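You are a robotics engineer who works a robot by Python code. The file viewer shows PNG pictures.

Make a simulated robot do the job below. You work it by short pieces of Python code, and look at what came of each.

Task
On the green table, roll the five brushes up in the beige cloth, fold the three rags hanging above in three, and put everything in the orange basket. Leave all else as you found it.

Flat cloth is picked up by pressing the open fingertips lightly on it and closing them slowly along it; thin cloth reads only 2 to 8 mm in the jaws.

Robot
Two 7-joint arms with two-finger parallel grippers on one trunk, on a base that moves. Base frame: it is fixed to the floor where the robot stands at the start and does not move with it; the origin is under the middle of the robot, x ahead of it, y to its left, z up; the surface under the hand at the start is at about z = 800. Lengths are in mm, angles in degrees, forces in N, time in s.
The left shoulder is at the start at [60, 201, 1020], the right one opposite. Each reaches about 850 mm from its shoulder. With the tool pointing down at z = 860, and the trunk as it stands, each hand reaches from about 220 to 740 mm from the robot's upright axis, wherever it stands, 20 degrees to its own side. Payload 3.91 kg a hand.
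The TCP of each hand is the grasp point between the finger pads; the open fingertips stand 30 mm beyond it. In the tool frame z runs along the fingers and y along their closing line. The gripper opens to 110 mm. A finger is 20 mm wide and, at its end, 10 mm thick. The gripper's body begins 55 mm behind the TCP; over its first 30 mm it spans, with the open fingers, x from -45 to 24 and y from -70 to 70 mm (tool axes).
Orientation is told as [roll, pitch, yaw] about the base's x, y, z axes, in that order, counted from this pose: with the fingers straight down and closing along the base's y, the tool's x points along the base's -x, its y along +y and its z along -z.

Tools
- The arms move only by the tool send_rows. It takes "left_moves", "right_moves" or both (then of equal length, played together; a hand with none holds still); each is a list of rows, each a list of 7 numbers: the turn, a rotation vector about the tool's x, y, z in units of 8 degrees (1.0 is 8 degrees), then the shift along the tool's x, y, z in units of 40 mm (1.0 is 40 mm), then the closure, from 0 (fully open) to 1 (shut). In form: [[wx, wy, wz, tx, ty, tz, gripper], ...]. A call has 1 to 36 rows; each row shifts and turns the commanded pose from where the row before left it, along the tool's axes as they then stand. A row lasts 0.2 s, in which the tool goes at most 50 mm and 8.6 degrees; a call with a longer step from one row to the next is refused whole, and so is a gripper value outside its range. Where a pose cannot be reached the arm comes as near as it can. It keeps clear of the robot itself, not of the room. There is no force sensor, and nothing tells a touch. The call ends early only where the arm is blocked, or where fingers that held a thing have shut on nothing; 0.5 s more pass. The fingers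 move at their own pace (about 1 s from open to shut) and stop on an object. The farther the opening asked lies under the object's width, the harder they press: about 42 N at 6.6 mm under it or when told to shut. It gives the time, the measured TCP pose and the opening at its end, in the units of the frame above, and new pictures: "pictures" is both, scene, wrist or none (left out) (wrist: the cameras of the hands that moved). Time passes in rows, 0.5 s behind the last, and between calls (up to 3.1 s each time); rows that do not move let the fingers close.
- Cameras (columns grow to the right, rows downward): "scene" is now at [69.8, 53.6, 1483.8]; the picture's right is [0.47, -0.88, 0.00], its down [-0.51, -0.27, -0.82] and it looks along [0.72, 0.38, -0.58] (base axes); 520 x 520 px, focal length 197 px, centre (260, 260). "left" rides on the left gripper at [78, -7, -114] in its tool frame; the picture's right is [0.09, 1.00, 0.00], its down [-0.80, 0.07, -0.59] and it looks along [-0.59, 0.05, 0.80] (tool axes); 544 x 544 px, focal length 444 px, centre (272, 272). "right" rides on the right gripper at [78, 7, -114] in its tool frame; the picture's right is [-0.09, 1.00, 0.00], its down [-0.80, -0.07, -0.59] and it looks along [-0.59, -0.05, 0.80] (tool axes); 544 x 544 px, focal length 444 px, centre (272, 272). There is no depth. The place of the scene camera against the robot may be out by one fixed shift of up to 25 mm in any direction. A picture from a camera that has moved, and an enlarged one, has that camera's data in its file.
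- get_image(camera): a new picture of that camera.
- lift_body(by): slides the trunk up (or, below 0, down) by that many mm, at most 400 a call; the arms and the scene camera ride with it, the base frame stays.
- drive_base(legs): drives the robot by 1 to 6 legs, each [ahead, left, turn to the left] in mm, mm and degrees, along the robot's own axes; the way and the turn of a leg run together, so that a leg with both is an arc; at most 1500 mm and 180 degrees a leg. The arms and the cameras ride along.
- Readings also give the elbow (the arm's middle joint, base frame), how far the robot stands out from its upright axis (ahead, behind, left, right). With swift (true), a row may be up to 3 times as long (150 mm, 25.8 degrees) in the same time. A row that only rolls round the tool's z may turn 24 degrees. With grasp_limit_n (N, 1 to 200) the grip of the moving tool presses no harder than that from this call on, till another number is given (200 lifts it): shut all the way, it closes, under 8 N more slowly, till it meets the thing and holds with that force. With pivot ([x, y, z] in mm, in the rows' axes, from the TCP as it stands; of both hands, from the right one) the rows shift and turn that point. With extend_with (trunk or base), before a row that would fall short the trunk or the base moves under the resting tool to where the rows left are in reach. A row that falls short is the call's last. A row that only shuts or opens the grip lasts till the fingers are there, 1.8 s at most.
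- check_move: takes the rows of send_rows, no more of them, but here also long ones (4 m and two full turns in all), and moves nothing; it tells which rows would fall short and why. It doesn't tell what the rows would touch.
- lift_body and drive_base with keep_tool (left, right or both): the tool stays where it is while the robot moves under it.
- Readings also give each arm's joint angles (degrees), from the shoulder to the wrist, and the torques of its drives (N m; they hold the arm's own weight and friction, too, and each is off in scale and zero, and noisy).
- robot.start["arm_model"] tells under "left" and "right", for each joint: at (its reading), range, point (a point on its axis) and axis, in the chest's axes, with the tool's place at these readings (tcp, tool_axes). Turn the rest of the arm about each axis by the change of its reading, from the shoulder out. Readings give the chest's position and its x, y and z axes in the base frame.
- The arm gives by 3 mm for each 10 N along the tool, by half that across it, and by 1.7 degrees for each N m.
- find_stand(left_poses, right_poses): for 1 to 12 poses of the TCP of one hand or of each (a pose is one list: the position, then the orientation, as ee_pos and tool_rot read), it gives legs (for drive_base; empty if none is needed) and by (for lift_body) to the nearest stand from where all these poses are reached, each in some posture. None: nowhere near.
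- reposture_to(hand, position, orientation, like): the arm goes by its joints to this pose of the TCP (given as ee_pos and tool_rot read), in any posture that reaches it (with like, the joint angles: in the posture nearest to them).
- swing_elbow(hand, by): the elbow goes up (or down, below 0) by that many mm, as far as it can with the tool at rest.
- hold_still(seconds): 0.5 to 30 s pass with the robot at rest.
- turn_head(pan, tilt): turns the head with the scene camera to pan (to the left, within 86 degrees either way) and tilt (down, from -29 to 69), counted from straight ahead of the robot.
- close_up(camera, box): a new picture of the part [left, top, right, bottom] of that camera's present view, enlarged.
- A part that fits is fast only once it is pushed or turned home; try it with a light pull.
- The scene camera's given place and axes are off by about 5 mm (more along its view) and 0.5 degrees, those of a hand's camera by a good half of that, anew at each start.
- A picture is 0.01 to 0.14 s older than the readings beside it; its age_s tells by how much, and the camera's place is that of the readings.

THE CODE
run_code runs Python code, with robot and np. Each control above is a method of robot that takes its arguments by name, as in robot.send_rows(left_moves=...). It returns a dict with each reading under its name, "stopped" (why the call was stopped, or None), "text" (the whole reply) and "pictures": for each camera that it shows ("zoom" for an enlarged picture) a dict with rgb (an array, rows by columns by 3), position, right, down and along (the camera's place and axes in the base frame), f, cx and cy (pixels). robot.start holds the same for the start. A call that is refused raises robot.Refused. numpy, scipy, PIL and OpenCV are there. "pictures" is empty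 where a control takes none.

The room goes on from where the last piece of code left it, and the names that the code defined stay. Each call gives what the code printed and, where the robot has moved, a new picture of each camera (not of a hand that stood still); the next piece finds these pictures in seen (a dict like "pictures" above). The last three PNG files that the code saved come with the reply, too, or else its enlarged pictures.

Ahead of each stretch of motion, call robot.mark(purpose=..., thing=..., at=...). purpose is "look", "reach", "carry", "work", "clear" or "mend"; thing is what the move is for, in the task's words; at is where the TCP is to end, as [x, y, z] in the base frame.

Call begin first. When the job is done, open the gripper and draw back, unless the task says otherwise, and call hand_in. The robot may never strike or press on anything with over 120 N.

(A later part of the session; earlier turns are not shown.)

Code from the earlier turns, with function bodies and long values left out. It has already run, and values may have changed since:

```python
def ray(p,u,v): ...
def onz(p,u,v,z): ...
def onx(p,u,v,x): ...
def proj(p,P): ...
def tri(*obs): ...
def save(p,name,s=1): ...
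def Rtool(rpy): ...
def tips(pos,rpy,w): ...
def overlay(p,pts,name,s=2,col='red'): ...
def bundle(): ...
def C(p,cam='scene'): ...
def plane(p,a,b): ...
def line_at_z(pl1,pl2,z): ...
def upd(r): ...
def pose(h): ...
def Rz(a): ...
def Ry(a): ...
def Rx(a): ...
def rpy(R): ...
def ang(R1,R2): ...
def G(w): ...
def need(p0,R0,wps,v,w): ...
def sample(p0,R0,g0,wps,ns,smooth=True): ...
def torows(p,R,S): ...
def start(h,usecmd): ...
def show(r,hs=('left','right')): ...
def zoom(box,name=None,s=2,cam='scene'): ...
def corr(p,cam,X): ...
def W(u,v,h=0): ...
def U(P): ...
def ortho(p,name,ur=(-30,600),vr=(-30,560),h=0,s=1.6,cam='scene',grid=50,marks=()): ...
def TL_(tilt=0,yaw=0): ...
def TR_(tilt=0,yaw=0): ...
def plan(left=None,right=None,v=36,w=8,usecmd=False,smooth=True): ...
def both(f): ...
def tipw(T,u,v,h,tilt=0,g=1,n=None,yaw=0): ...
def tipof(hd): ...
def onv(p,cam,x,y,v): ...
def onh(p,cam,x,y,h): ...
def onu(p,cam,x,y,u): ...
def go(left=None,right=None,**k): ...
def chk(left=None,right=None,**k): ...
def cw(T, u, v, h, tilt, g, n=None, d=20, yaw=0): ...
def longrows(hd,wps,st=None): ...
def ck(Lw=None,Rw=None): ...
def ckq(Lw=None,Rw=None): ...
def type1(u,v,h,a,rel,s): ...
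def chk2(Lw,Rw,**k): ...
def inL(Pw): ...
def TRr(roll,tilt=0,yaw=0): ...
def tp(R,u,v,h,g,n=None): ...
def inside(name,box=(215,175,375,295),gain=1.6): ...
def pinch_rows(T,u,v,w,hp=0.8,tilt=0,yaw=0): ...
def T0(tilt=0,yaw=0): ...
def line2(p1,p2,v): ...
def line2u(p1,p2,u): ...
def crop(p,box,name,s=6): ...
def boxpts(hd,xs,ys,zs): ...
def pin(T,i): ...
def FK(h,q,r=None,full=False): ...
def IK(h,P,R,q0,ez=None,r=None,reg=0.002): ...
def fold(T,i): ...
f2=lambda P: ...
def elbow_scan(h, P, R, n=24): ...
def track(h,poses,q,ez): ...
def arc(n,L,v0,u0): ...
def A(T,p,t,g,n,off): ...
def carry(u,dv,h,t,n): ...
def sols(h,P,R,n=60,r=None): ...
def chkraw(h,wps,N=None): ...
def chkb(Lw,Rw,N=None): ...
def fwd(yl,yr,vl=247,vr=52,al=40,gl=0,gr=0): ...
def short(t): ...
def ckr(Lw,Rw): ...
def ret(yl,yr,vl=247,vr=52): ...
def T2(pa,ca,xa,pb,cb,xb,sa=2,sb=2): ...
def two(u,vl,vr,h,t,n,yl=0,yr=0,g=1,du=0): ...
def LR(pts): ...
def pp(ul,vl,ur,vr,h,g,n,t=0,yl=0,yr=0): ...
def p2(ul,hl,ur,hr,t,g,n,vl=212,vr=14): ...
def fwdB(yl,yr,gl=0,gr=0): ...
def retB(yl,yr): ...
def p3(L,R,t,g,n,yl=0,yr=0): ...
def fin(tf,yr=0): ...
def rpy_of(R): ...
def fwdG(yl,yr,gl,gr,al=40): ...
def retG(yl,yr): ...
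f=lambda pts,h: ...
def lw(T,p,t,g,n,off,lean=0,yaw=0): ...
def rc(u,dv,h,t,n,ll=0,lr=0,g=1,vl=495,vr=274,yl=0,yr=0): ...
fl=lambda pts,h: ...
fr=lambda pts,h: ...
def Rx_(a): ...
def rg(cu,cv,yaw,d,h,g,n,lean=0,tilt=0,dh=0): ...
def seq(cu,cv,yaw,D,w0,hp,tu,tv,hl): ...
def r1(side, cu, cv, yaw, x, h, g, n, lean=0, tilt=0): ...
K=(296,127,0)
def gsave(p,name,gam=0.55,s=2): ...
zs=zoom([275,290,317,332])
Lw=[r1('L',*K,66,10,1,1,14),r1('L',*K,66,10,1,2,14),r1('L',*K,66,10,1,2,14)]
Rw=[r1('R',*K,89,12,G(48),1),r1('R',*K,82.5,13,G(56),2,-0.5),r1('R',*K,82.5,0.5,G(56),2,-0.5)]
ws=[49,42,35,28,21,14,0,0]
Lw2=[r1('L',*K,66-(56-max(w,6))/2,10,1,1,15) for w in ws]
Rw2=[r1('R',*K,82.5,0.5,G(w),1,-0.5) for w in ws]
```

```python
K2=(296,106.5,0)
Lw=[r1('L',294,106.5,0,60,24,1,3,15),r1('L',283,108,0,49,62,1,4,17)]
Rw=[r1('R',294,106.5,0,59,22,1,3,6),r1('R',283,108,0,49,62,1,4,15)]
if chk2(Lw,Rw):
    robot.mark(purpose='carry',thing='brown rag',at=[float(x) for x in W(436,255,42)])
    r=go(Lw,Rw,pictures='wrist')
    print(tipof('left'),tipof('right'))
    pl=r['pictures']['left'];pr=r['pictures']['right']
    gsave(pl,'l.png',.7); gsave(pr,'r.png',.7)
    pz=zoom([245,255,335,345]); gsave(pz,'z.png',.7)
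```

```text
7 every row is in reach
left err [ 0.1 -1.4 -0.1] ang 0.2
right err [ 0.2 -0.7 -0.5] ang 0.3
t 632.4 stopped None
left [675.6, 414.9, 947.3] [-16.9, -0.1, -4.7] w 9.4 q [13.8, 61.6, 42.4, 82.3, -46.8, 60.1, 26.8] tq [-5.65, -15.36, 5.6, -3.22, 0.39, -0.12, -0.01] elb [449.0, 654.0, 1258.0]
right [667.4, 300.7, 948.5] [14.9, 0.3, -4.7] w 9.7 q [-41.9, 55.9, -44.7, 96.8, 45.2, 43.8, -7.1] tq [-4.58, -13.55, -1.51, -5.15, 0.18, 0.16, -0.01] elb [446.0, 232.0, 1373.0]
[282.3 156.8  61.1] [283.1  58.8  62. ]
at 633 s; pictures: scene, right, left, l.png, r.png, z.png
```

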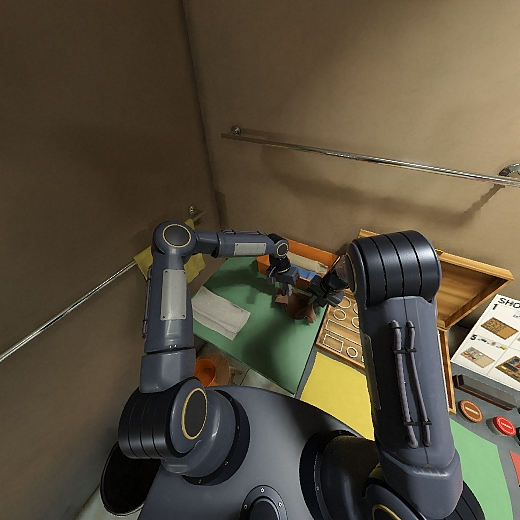

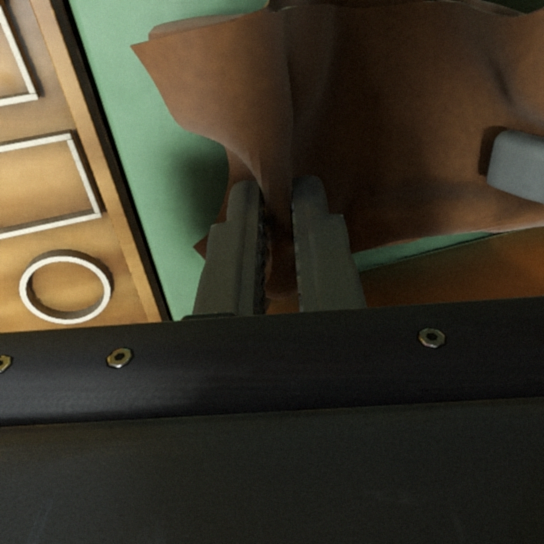

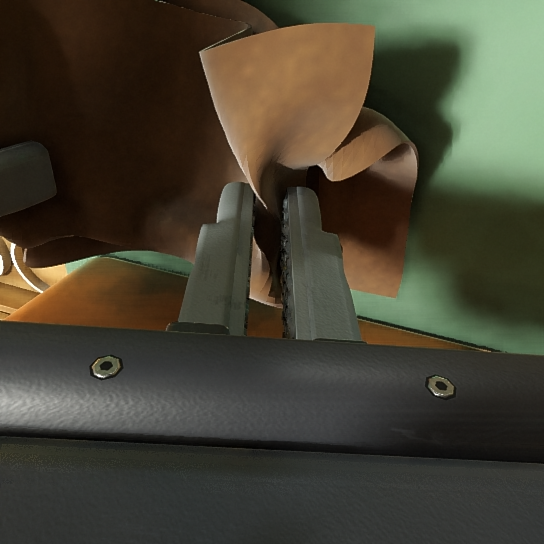

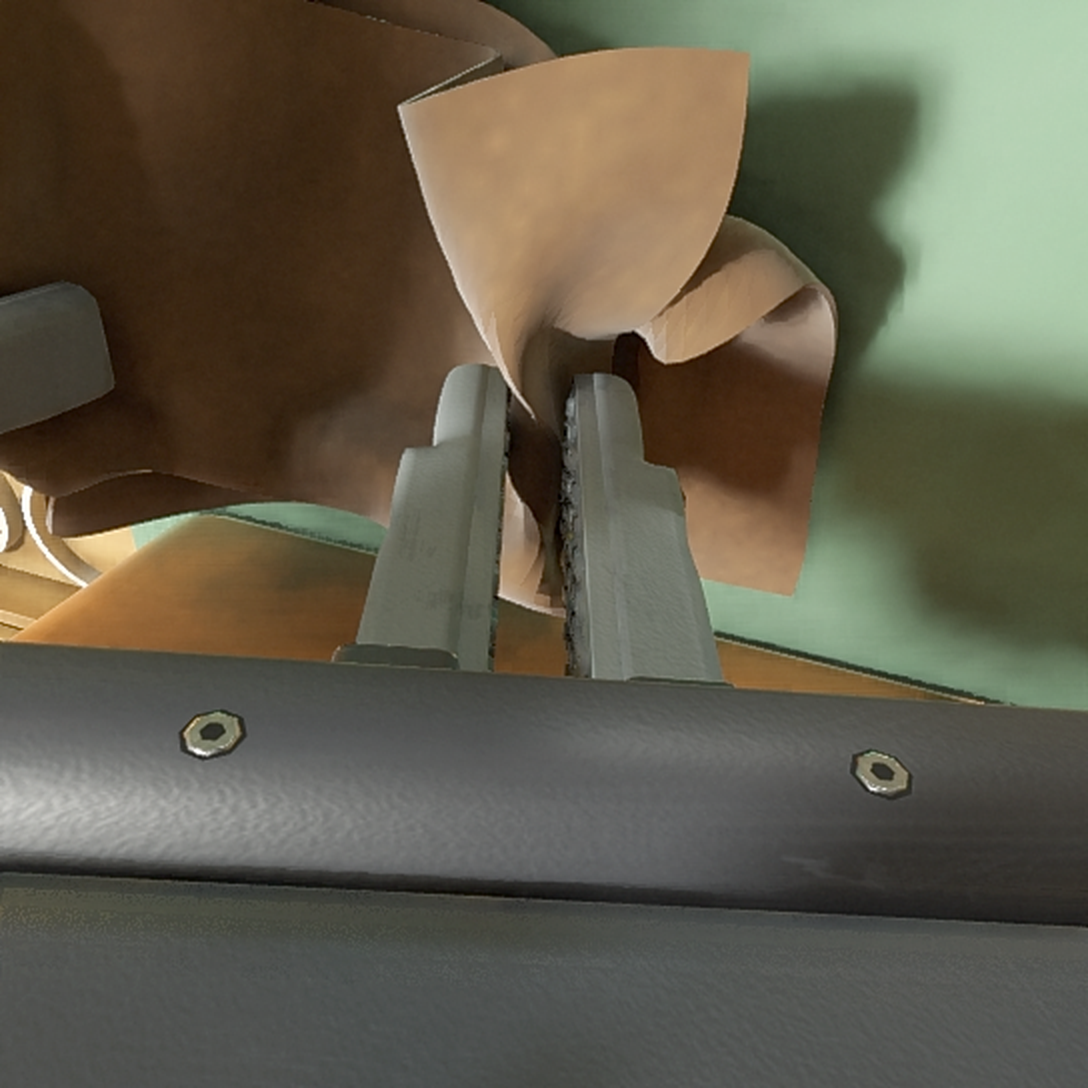

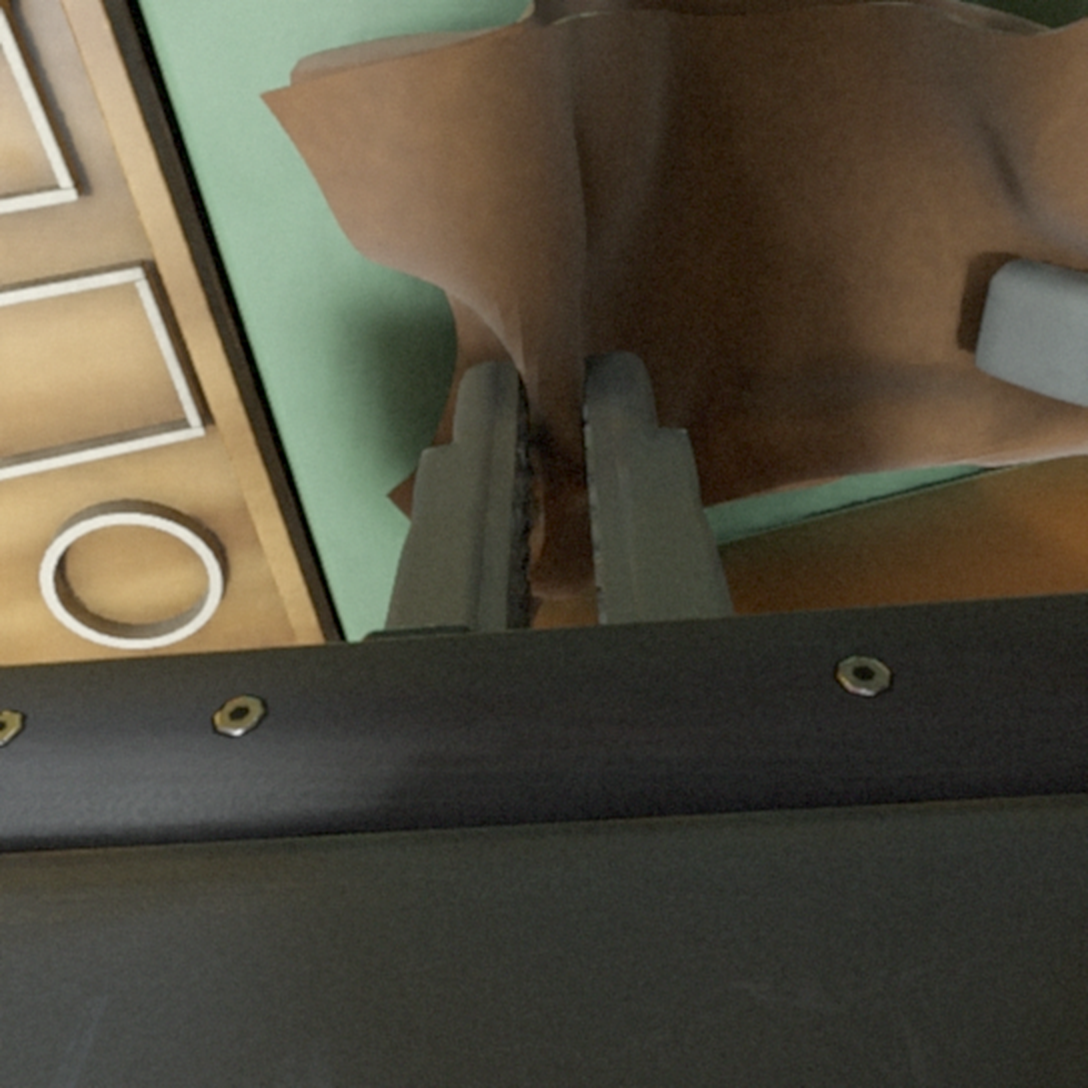

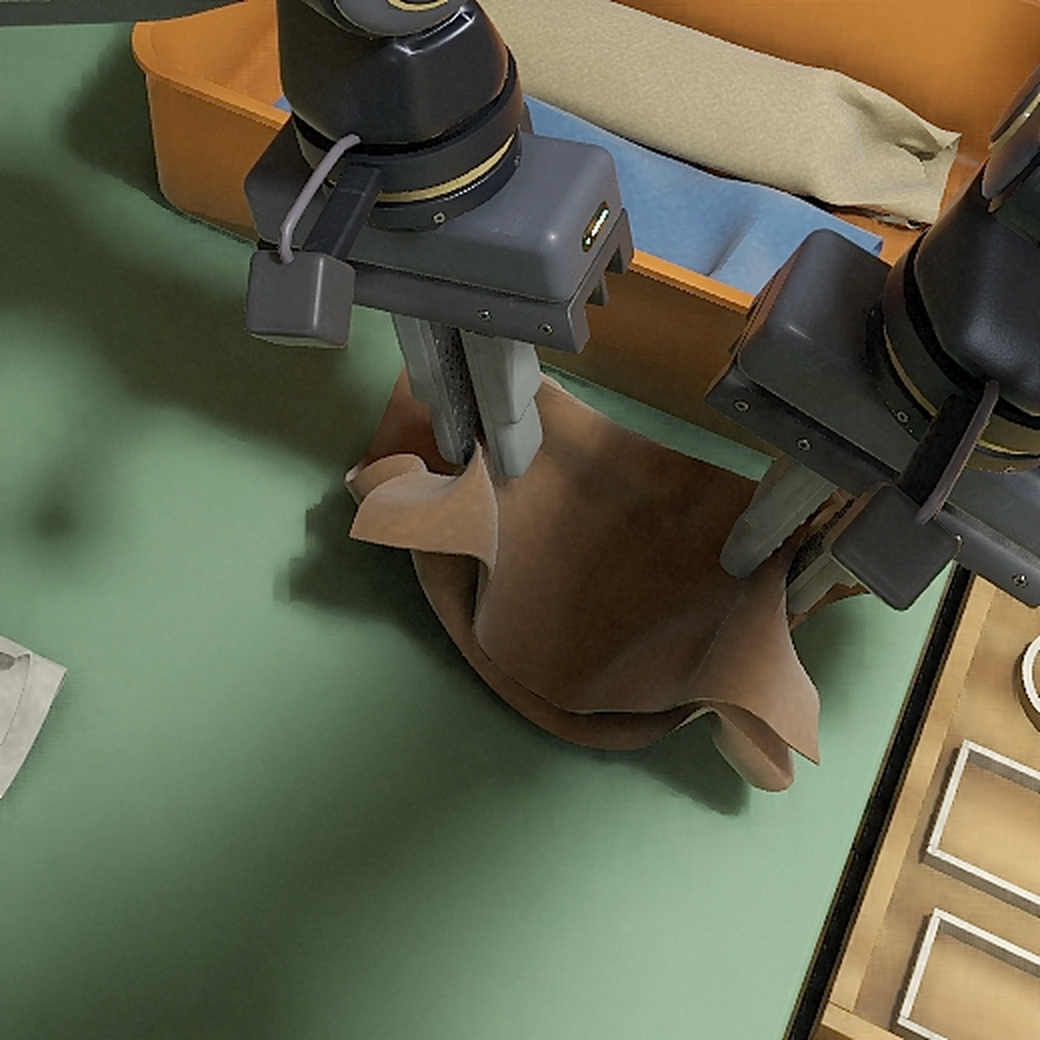

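```python
K3=(283,107,0)
Lw=[r1('L',*K3,57,26,1,3,9),r1('L',*K3,63,2.5,1,3,0),r1('L',*K3,66,2.5,G(16),2,0),r1('L',*K3,84,2.5,G(50),4,0),r1('L',*K3,84,2.5,G(50),1,0)]
Rw=[r1('R',*K3,56,28,1,3,15),r1('R',*K3,60,10,1,3,15),r1('R',*K3,60,10,1,2,15),r1('R',*K3,60,10,1,4,15),r1('R',*K3,60,10,1,1,15)]
if chk2(Lw,Rw):
    robot.mark(purpose='mend',thing='brown rag',at=[float(x) for x in Lw[-1][0]])
    r=go(Lw,Rw,pictures='wrist'); print(tipof('left'),tipof('right'))
    pl=r['pictures']['left'];pr=r['pictures']['right']
    gsave(pl,'l.png',.7); gsave(pr,'r.png',.7)
    pz=zoom([245,255,335,345]); gsave(pz,'z.png',.7)
```

```text
13 every row is in reach
left err [ 0.4 -3.1  3.4] ang 0.5
right err [ 0.  -0.9  0.5] ang 0.1
t 635.7 stopped None
left [677.9, 438.4, 892.6] [0.0, -0.5, -4.6] w 50.4 q [5.5, 64.2, 30.4, 82.5, -58.7, 58.6, 36.4] tq [-3.33, -13.87, 1.35, -2.05, -0.38, 0.36, -0.05] elb [471.0, 613.0, 1259.0]
right [666.3, 288.5, 897.5] [15.1, -0.1, -4.6] w 9.9 q [-35.4, 59.5, -39.1, 98.1, 48.9, 36.5, -13.7] tq [-4.87, -14.06, -1.28, -3.9, 0.13, 0.08, -0.01] elb [477.0, 227.0, 1349.0]
[282.9 189.2   5.1] [283.1  46.6  11. ]
at 636 s; pictures: scene, right, left, l.png, r.png, z.png
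```

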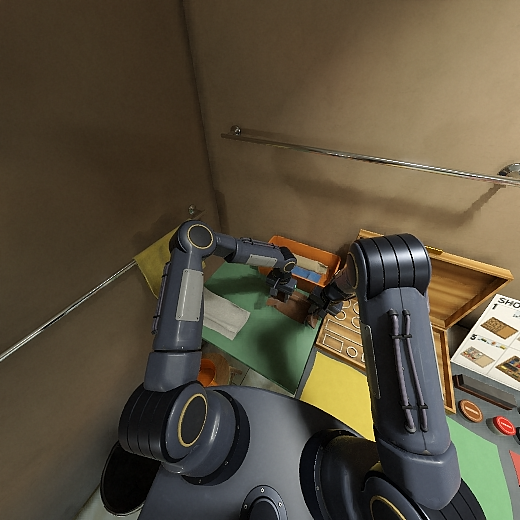

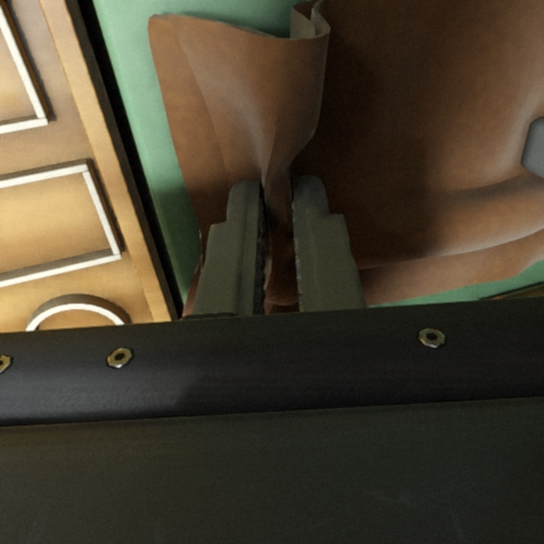

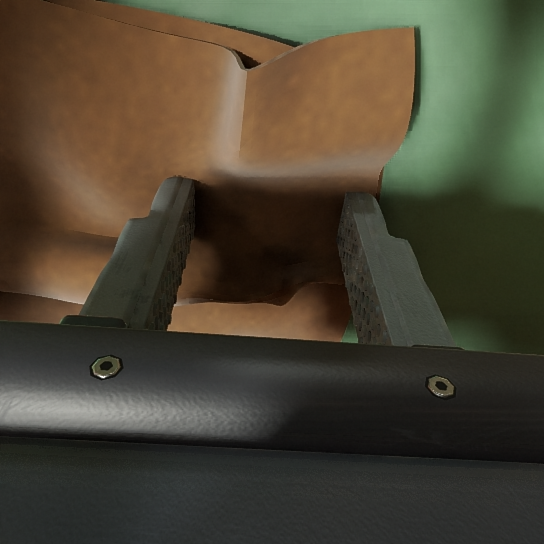

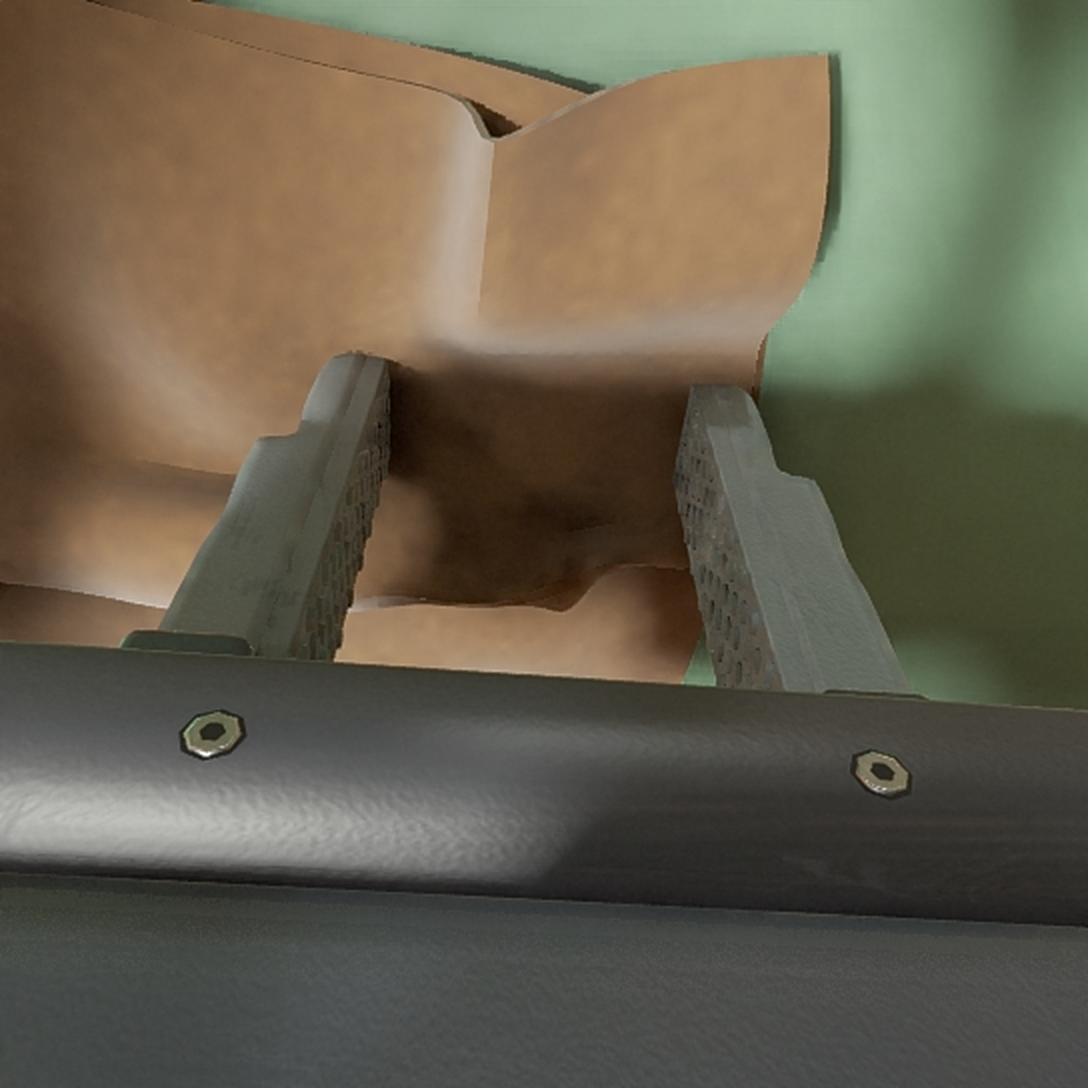

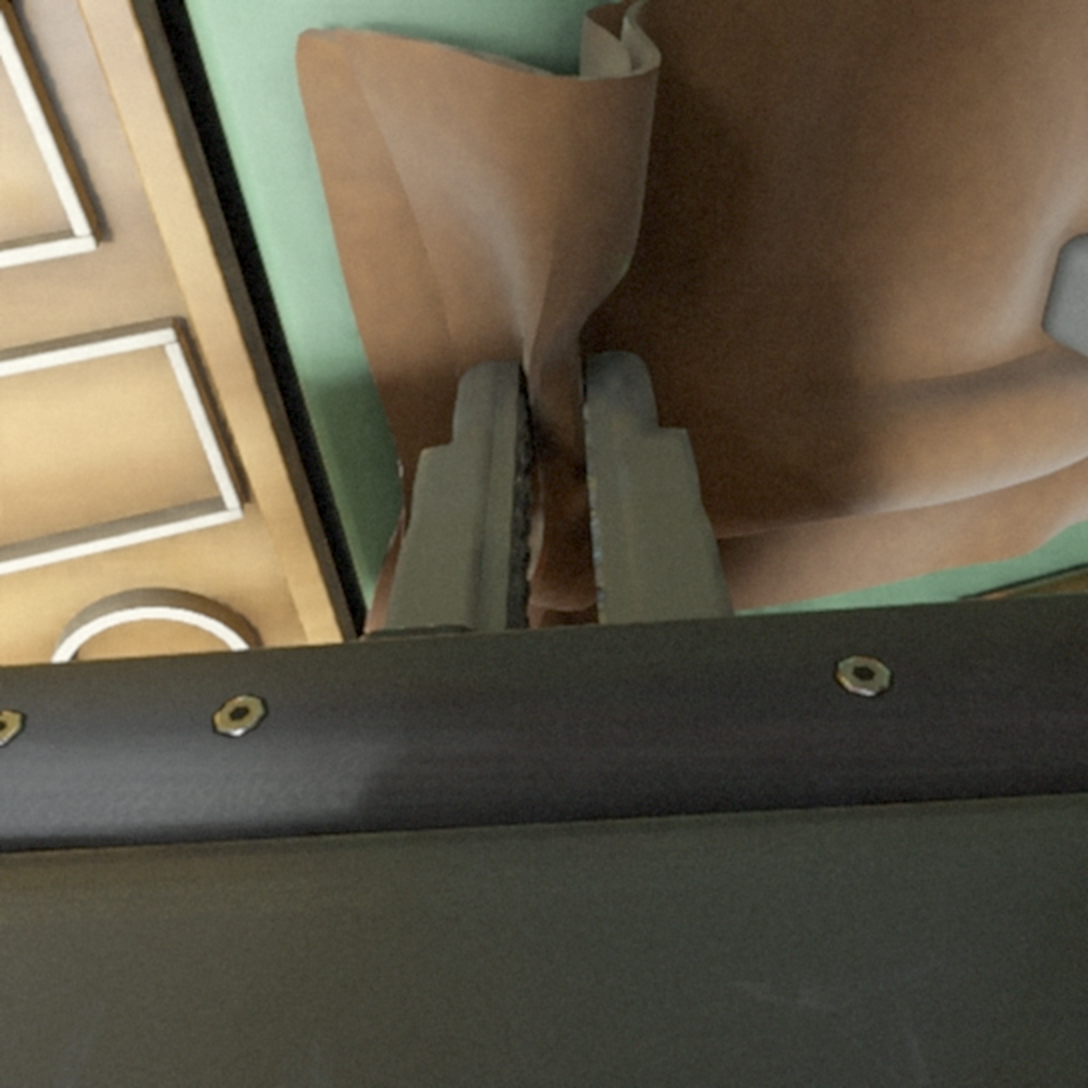

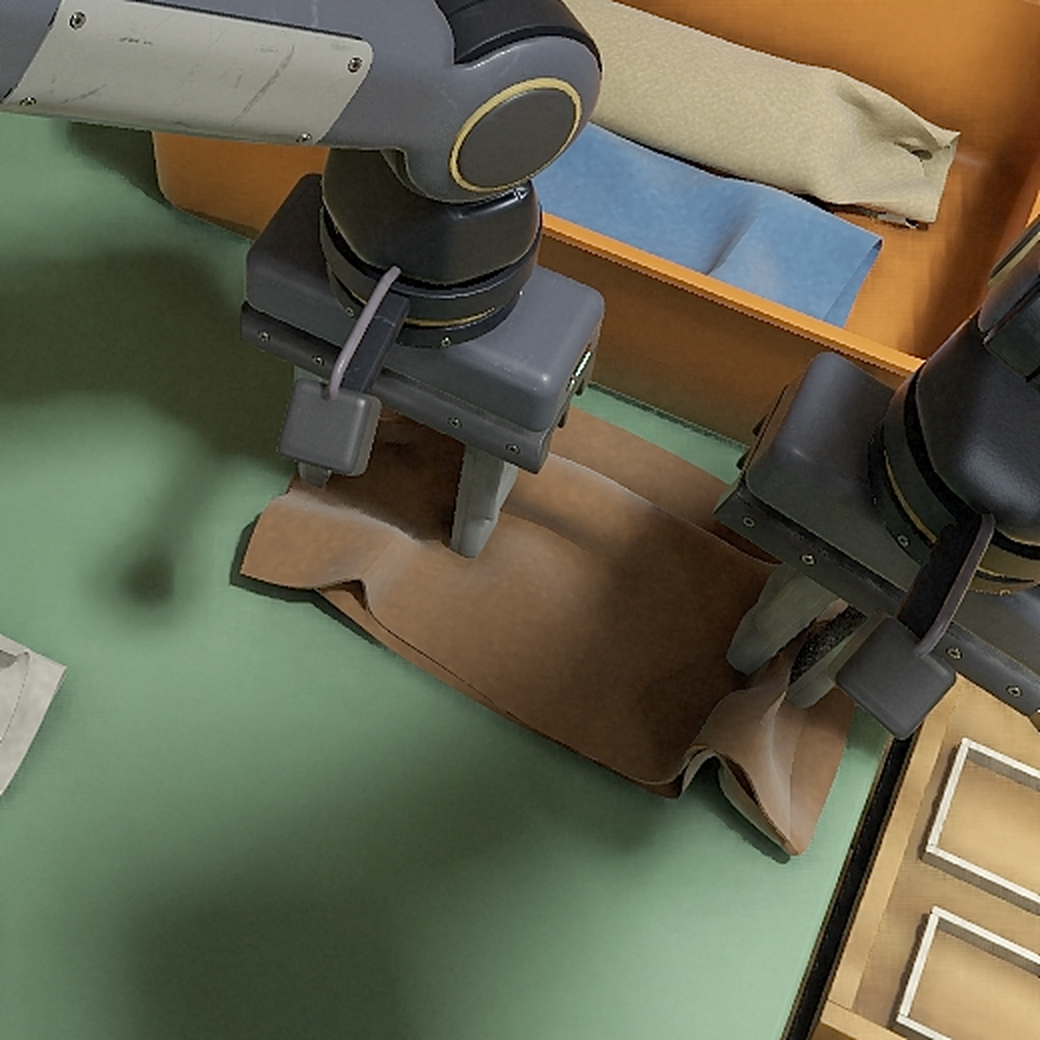

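```python
zl=zoom([200,0,450,250],cam='left'); gsave(zl,'zl.png',.7)
zs=zoom([260,287,296,323]); gsave(zs,'z.png',.6)
print('top end',fl([(829,55),(820,240),(770,330),(755,385)],8),'bottom far end',fl([(700,630),(685,680)],2),'fold far',fl([(10,583),(400,600),(565,608),(680,568)],8),'near fold',fl([(200,2),(430,45),(600,92)],5))
print('bottom far hem',[np.round(onh(pz,'scene',x/2,y/2,2)[:2]).tolist() for x,y in [(580,410),(650,440),(725,485)]])
```

```text
top end [[223.0, 223.0], [247.0, 228.0], [262.0, 224.0], [271.0, 224.0]] bottom far end [[332.0, 228.0], [347.0, 227.0]] fold far [[326.0, 90.0], [323.0, 165.0], [323.0, 198.0], [311.0, 219.0]] near fold [[224.0, 140.0], [227.0, 170.0], [231.0, 193.0]]
bottom far hem [[356.0, 146.0], [356.0, 118.0], [351.0, 87.0]]
at 636 s; pictures: zl.png, z.png
```

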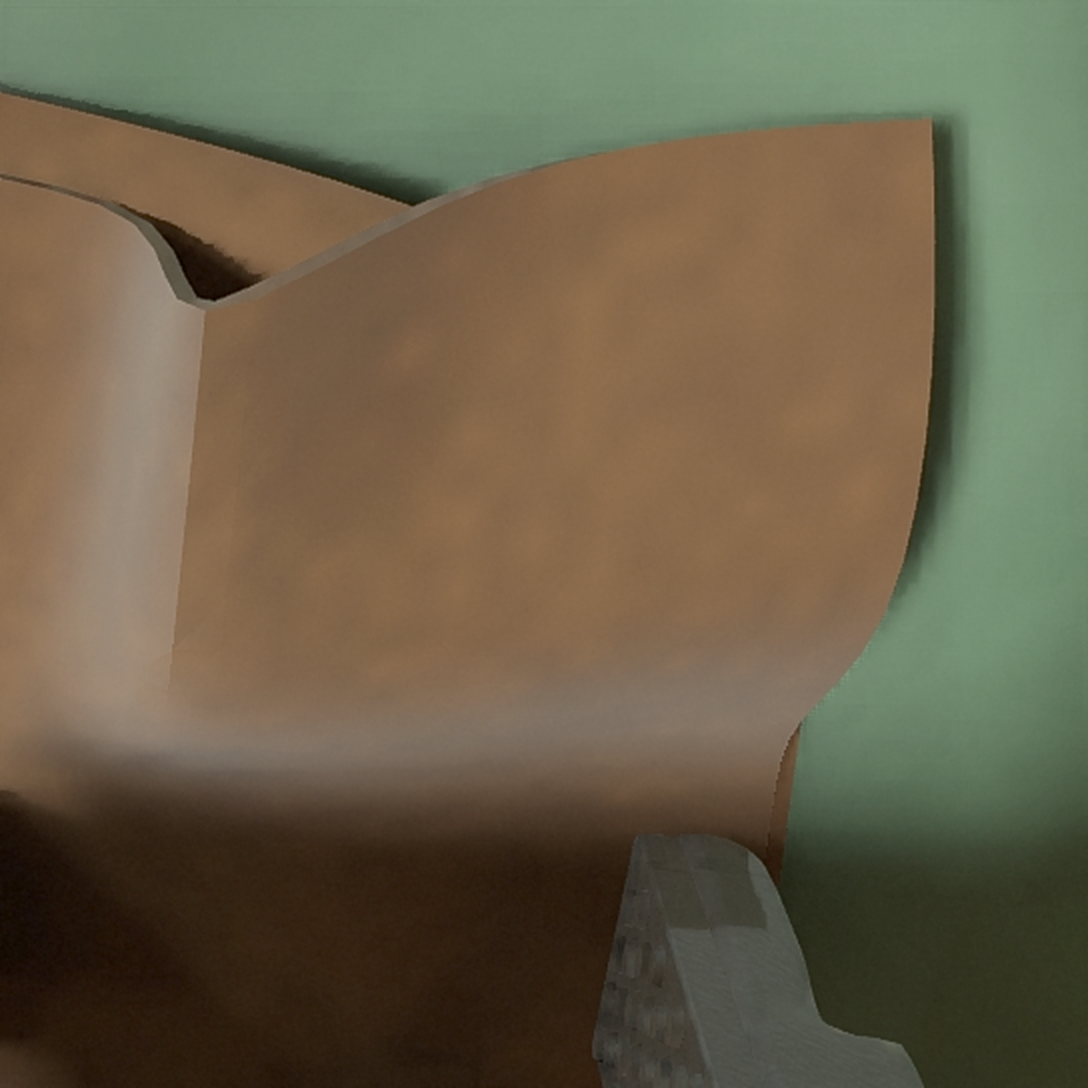

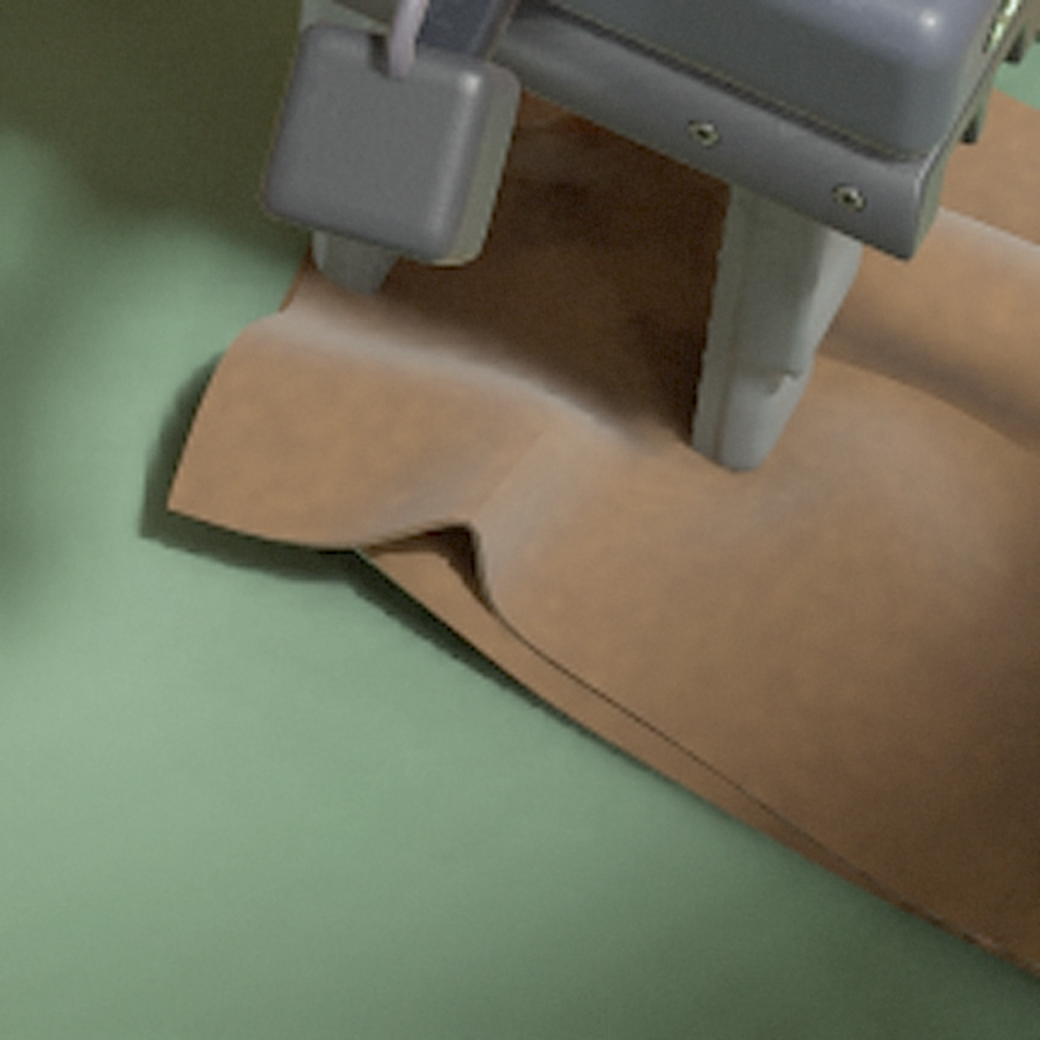

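```python
ws=[50,43,36,29,22,14,0,0]
Lw2=[r1('L',*K3,82,0.5,G(w),1,0) for w in ws]
Rw2=[r1('R',*K3,60-(50-max(w,8))/2,10,1,1,15) for w in ws]
if chk2(Lw2,Rw2):
    r=go(Lw2,Rw2,pictures='wrist',grasp_limit_n=25)
    print(tipof('left'),tipof('right'))
    pl=r['pictures']['left'];pr=r['pictures']['right']
    gsave(pl,'l.png',.7); gsave(pr,'r.png',.7)
    pz=zoom([245,255,335,345]); gsave(pz,'z.png',.7)
```

```text
8 every row is in reach
left err [ 1.2 -2.1  5.3] ang 0.3
right err [ 0.1 -1.   0.1] ang 0.1
t 638.2 stopped None
left [678.5, 437.4, 892.5] [0.2, -0.1, -4.8] w 11.3 q [5.0, 64.5, 30.2, 81.8, -58.4, 59.2, 36.0] tq [-4.18, -10.94, 1.49, -1.68, -0.13, -0.21, 0.03] elb [473.0, 611.0, 1258.0]
right [668.1, 309.3, 897.1] [15.1, -0.1, -4.6] w 9.9 q [-37.1, 61.3, -38.9, 95.8, 48.7, 37.1, -10.5] tq [-5.05, -14.56, -1.05, -3.84, 0.22, 0.01, -0.05] elb [473.0, 239.0, 1344.0]
[283.4 188.3   5. ] [283.3  67.5  10.6]
at 638 s; pictures: scene, right, left, l.png, r.png, z.png
```

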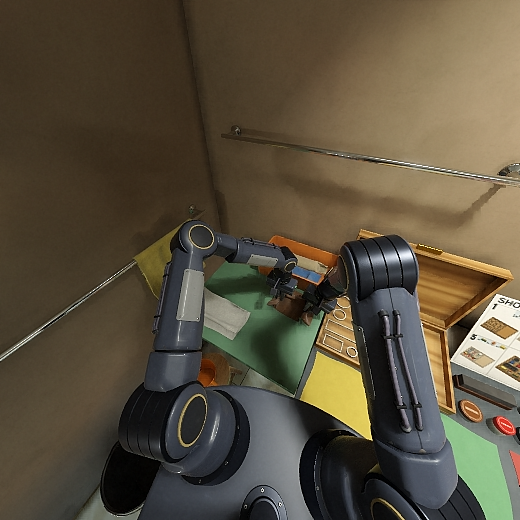

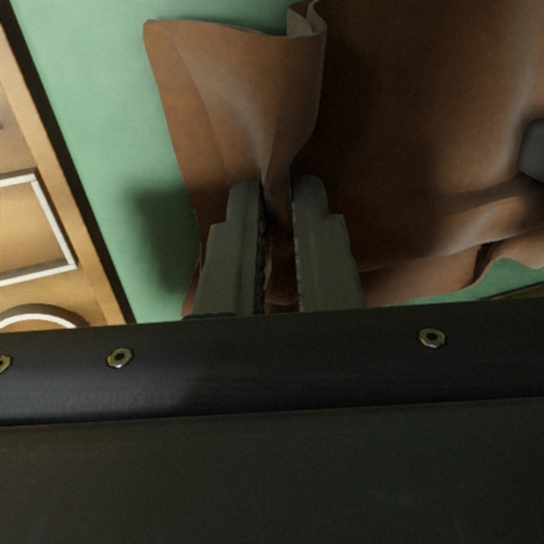

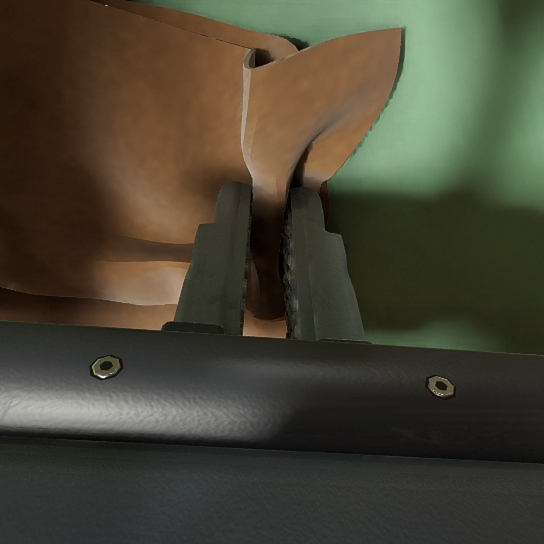

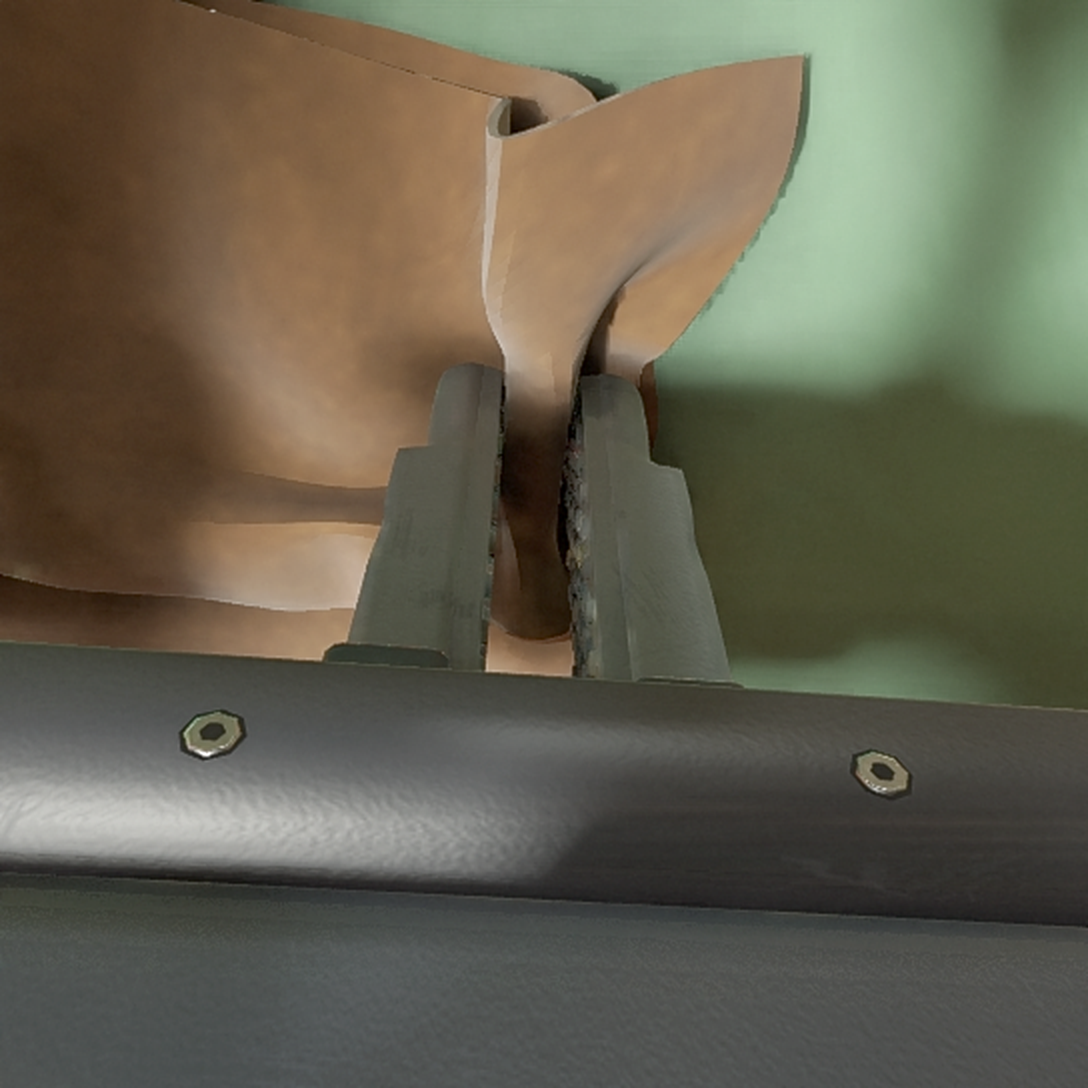

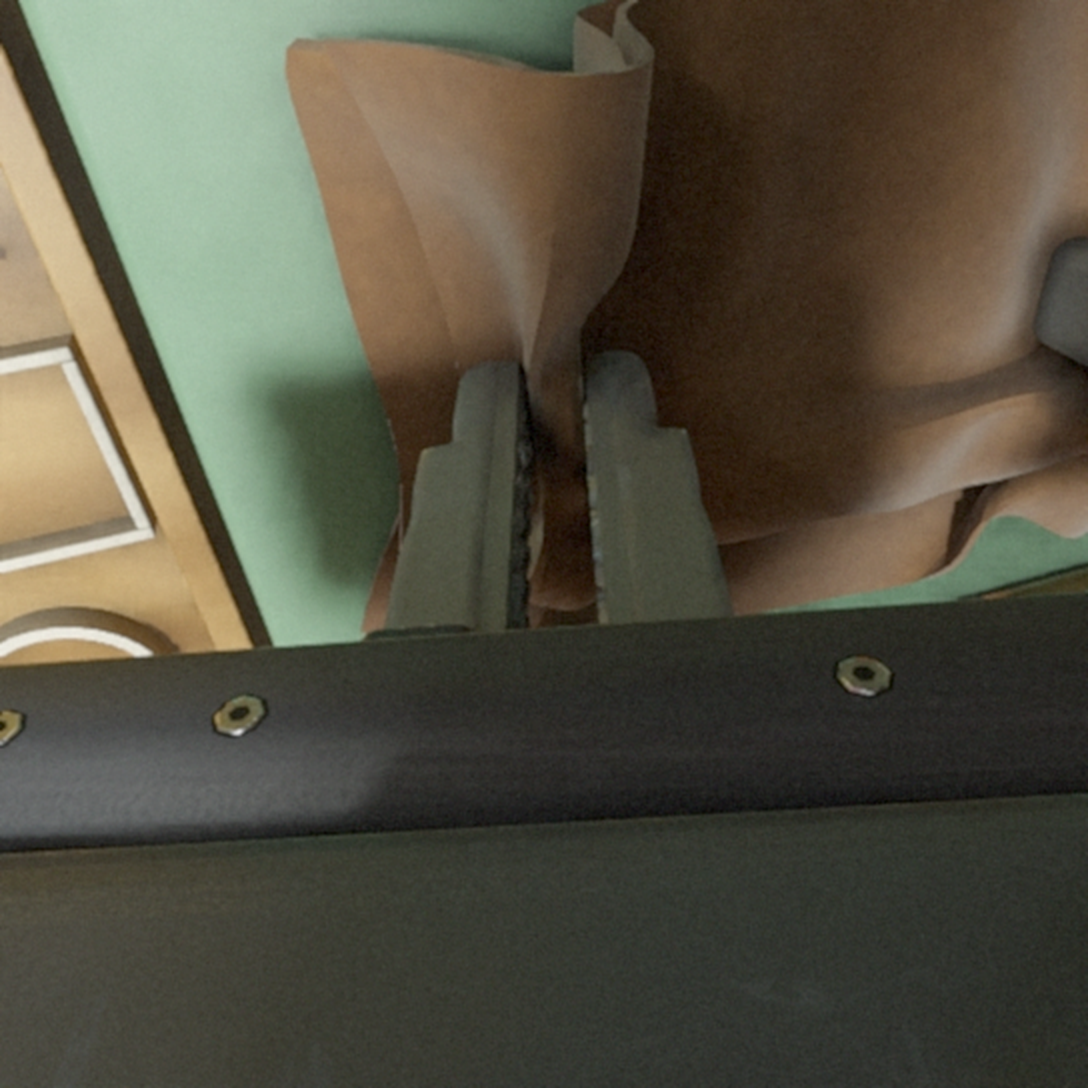

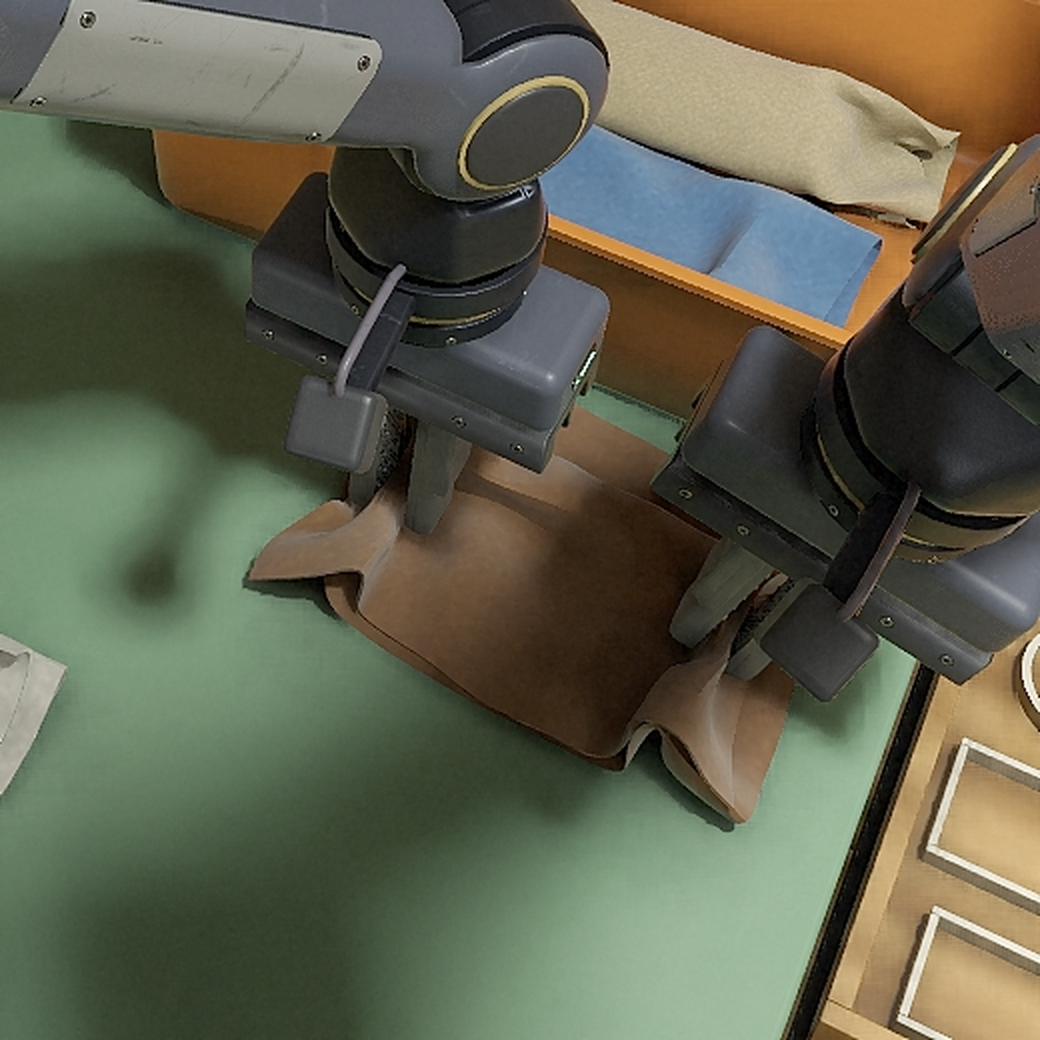

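```python
K4=(283,128,0)
Lw=[r1('L',*K4,58,22,1,3,6),r1('L',281,130,0,49,62,1,4,15)]
Rw=[r1('R',*K4,58,24,1,3,15),r1('R',281,130,0,49,62,1,4,16)]
if chk2(Lw,Rw):
    robot.mark(purpose='carry',thing='brown rag',at=[float(x) for x in W(436,255,42)])
    r=go(Lw,Rw,pictures='wrist')
    print(tipof('left'),tipof('right'))
    pl=r['pictures']['left'];pr=r['pictures']['right']
    gsave(pl,'l.png',.7); gsave(pr,'r.png',.7)
    pz=zoom([245,255,335,345]); gsave(pz,'z.png',.7)
```

```text
7 every row is in reach
left err [ 0.1 -0.5 -0.1] ang 0.3
right err [ 0.3  0.2 -0.1] ang 0.3
t 640.2 stopped None
left [675.3, 436.9, 947.6] [-15.0, -0.3, -4.6] w 9.9 q [15.2, 60.2, 41.8, 82.7, -47.6, 60.8, 25.7] tq [-6.03, -15.47, 5.28, -3.03, 0.19, -0.14, 0.06] elb [442.0, 661.0, 1262.0]
right [667.3, 323.2, 948.7] [15.7, -0.1, -4.7] w 5.3 q [-43.3, 57.1, -43.8, 95.5, 46.1, 43.3, -5.1] tq [-5.36, -14.34, -2.0, -5.23, 0.16, 0.15, 0.03] elb [442.0, 241.0, 1370.0]
[280.3 179.7  61.1] [281.4  81.6  62.3]
at 641 s; pictures: scene, right, left, l.png, r.png, z.png
```

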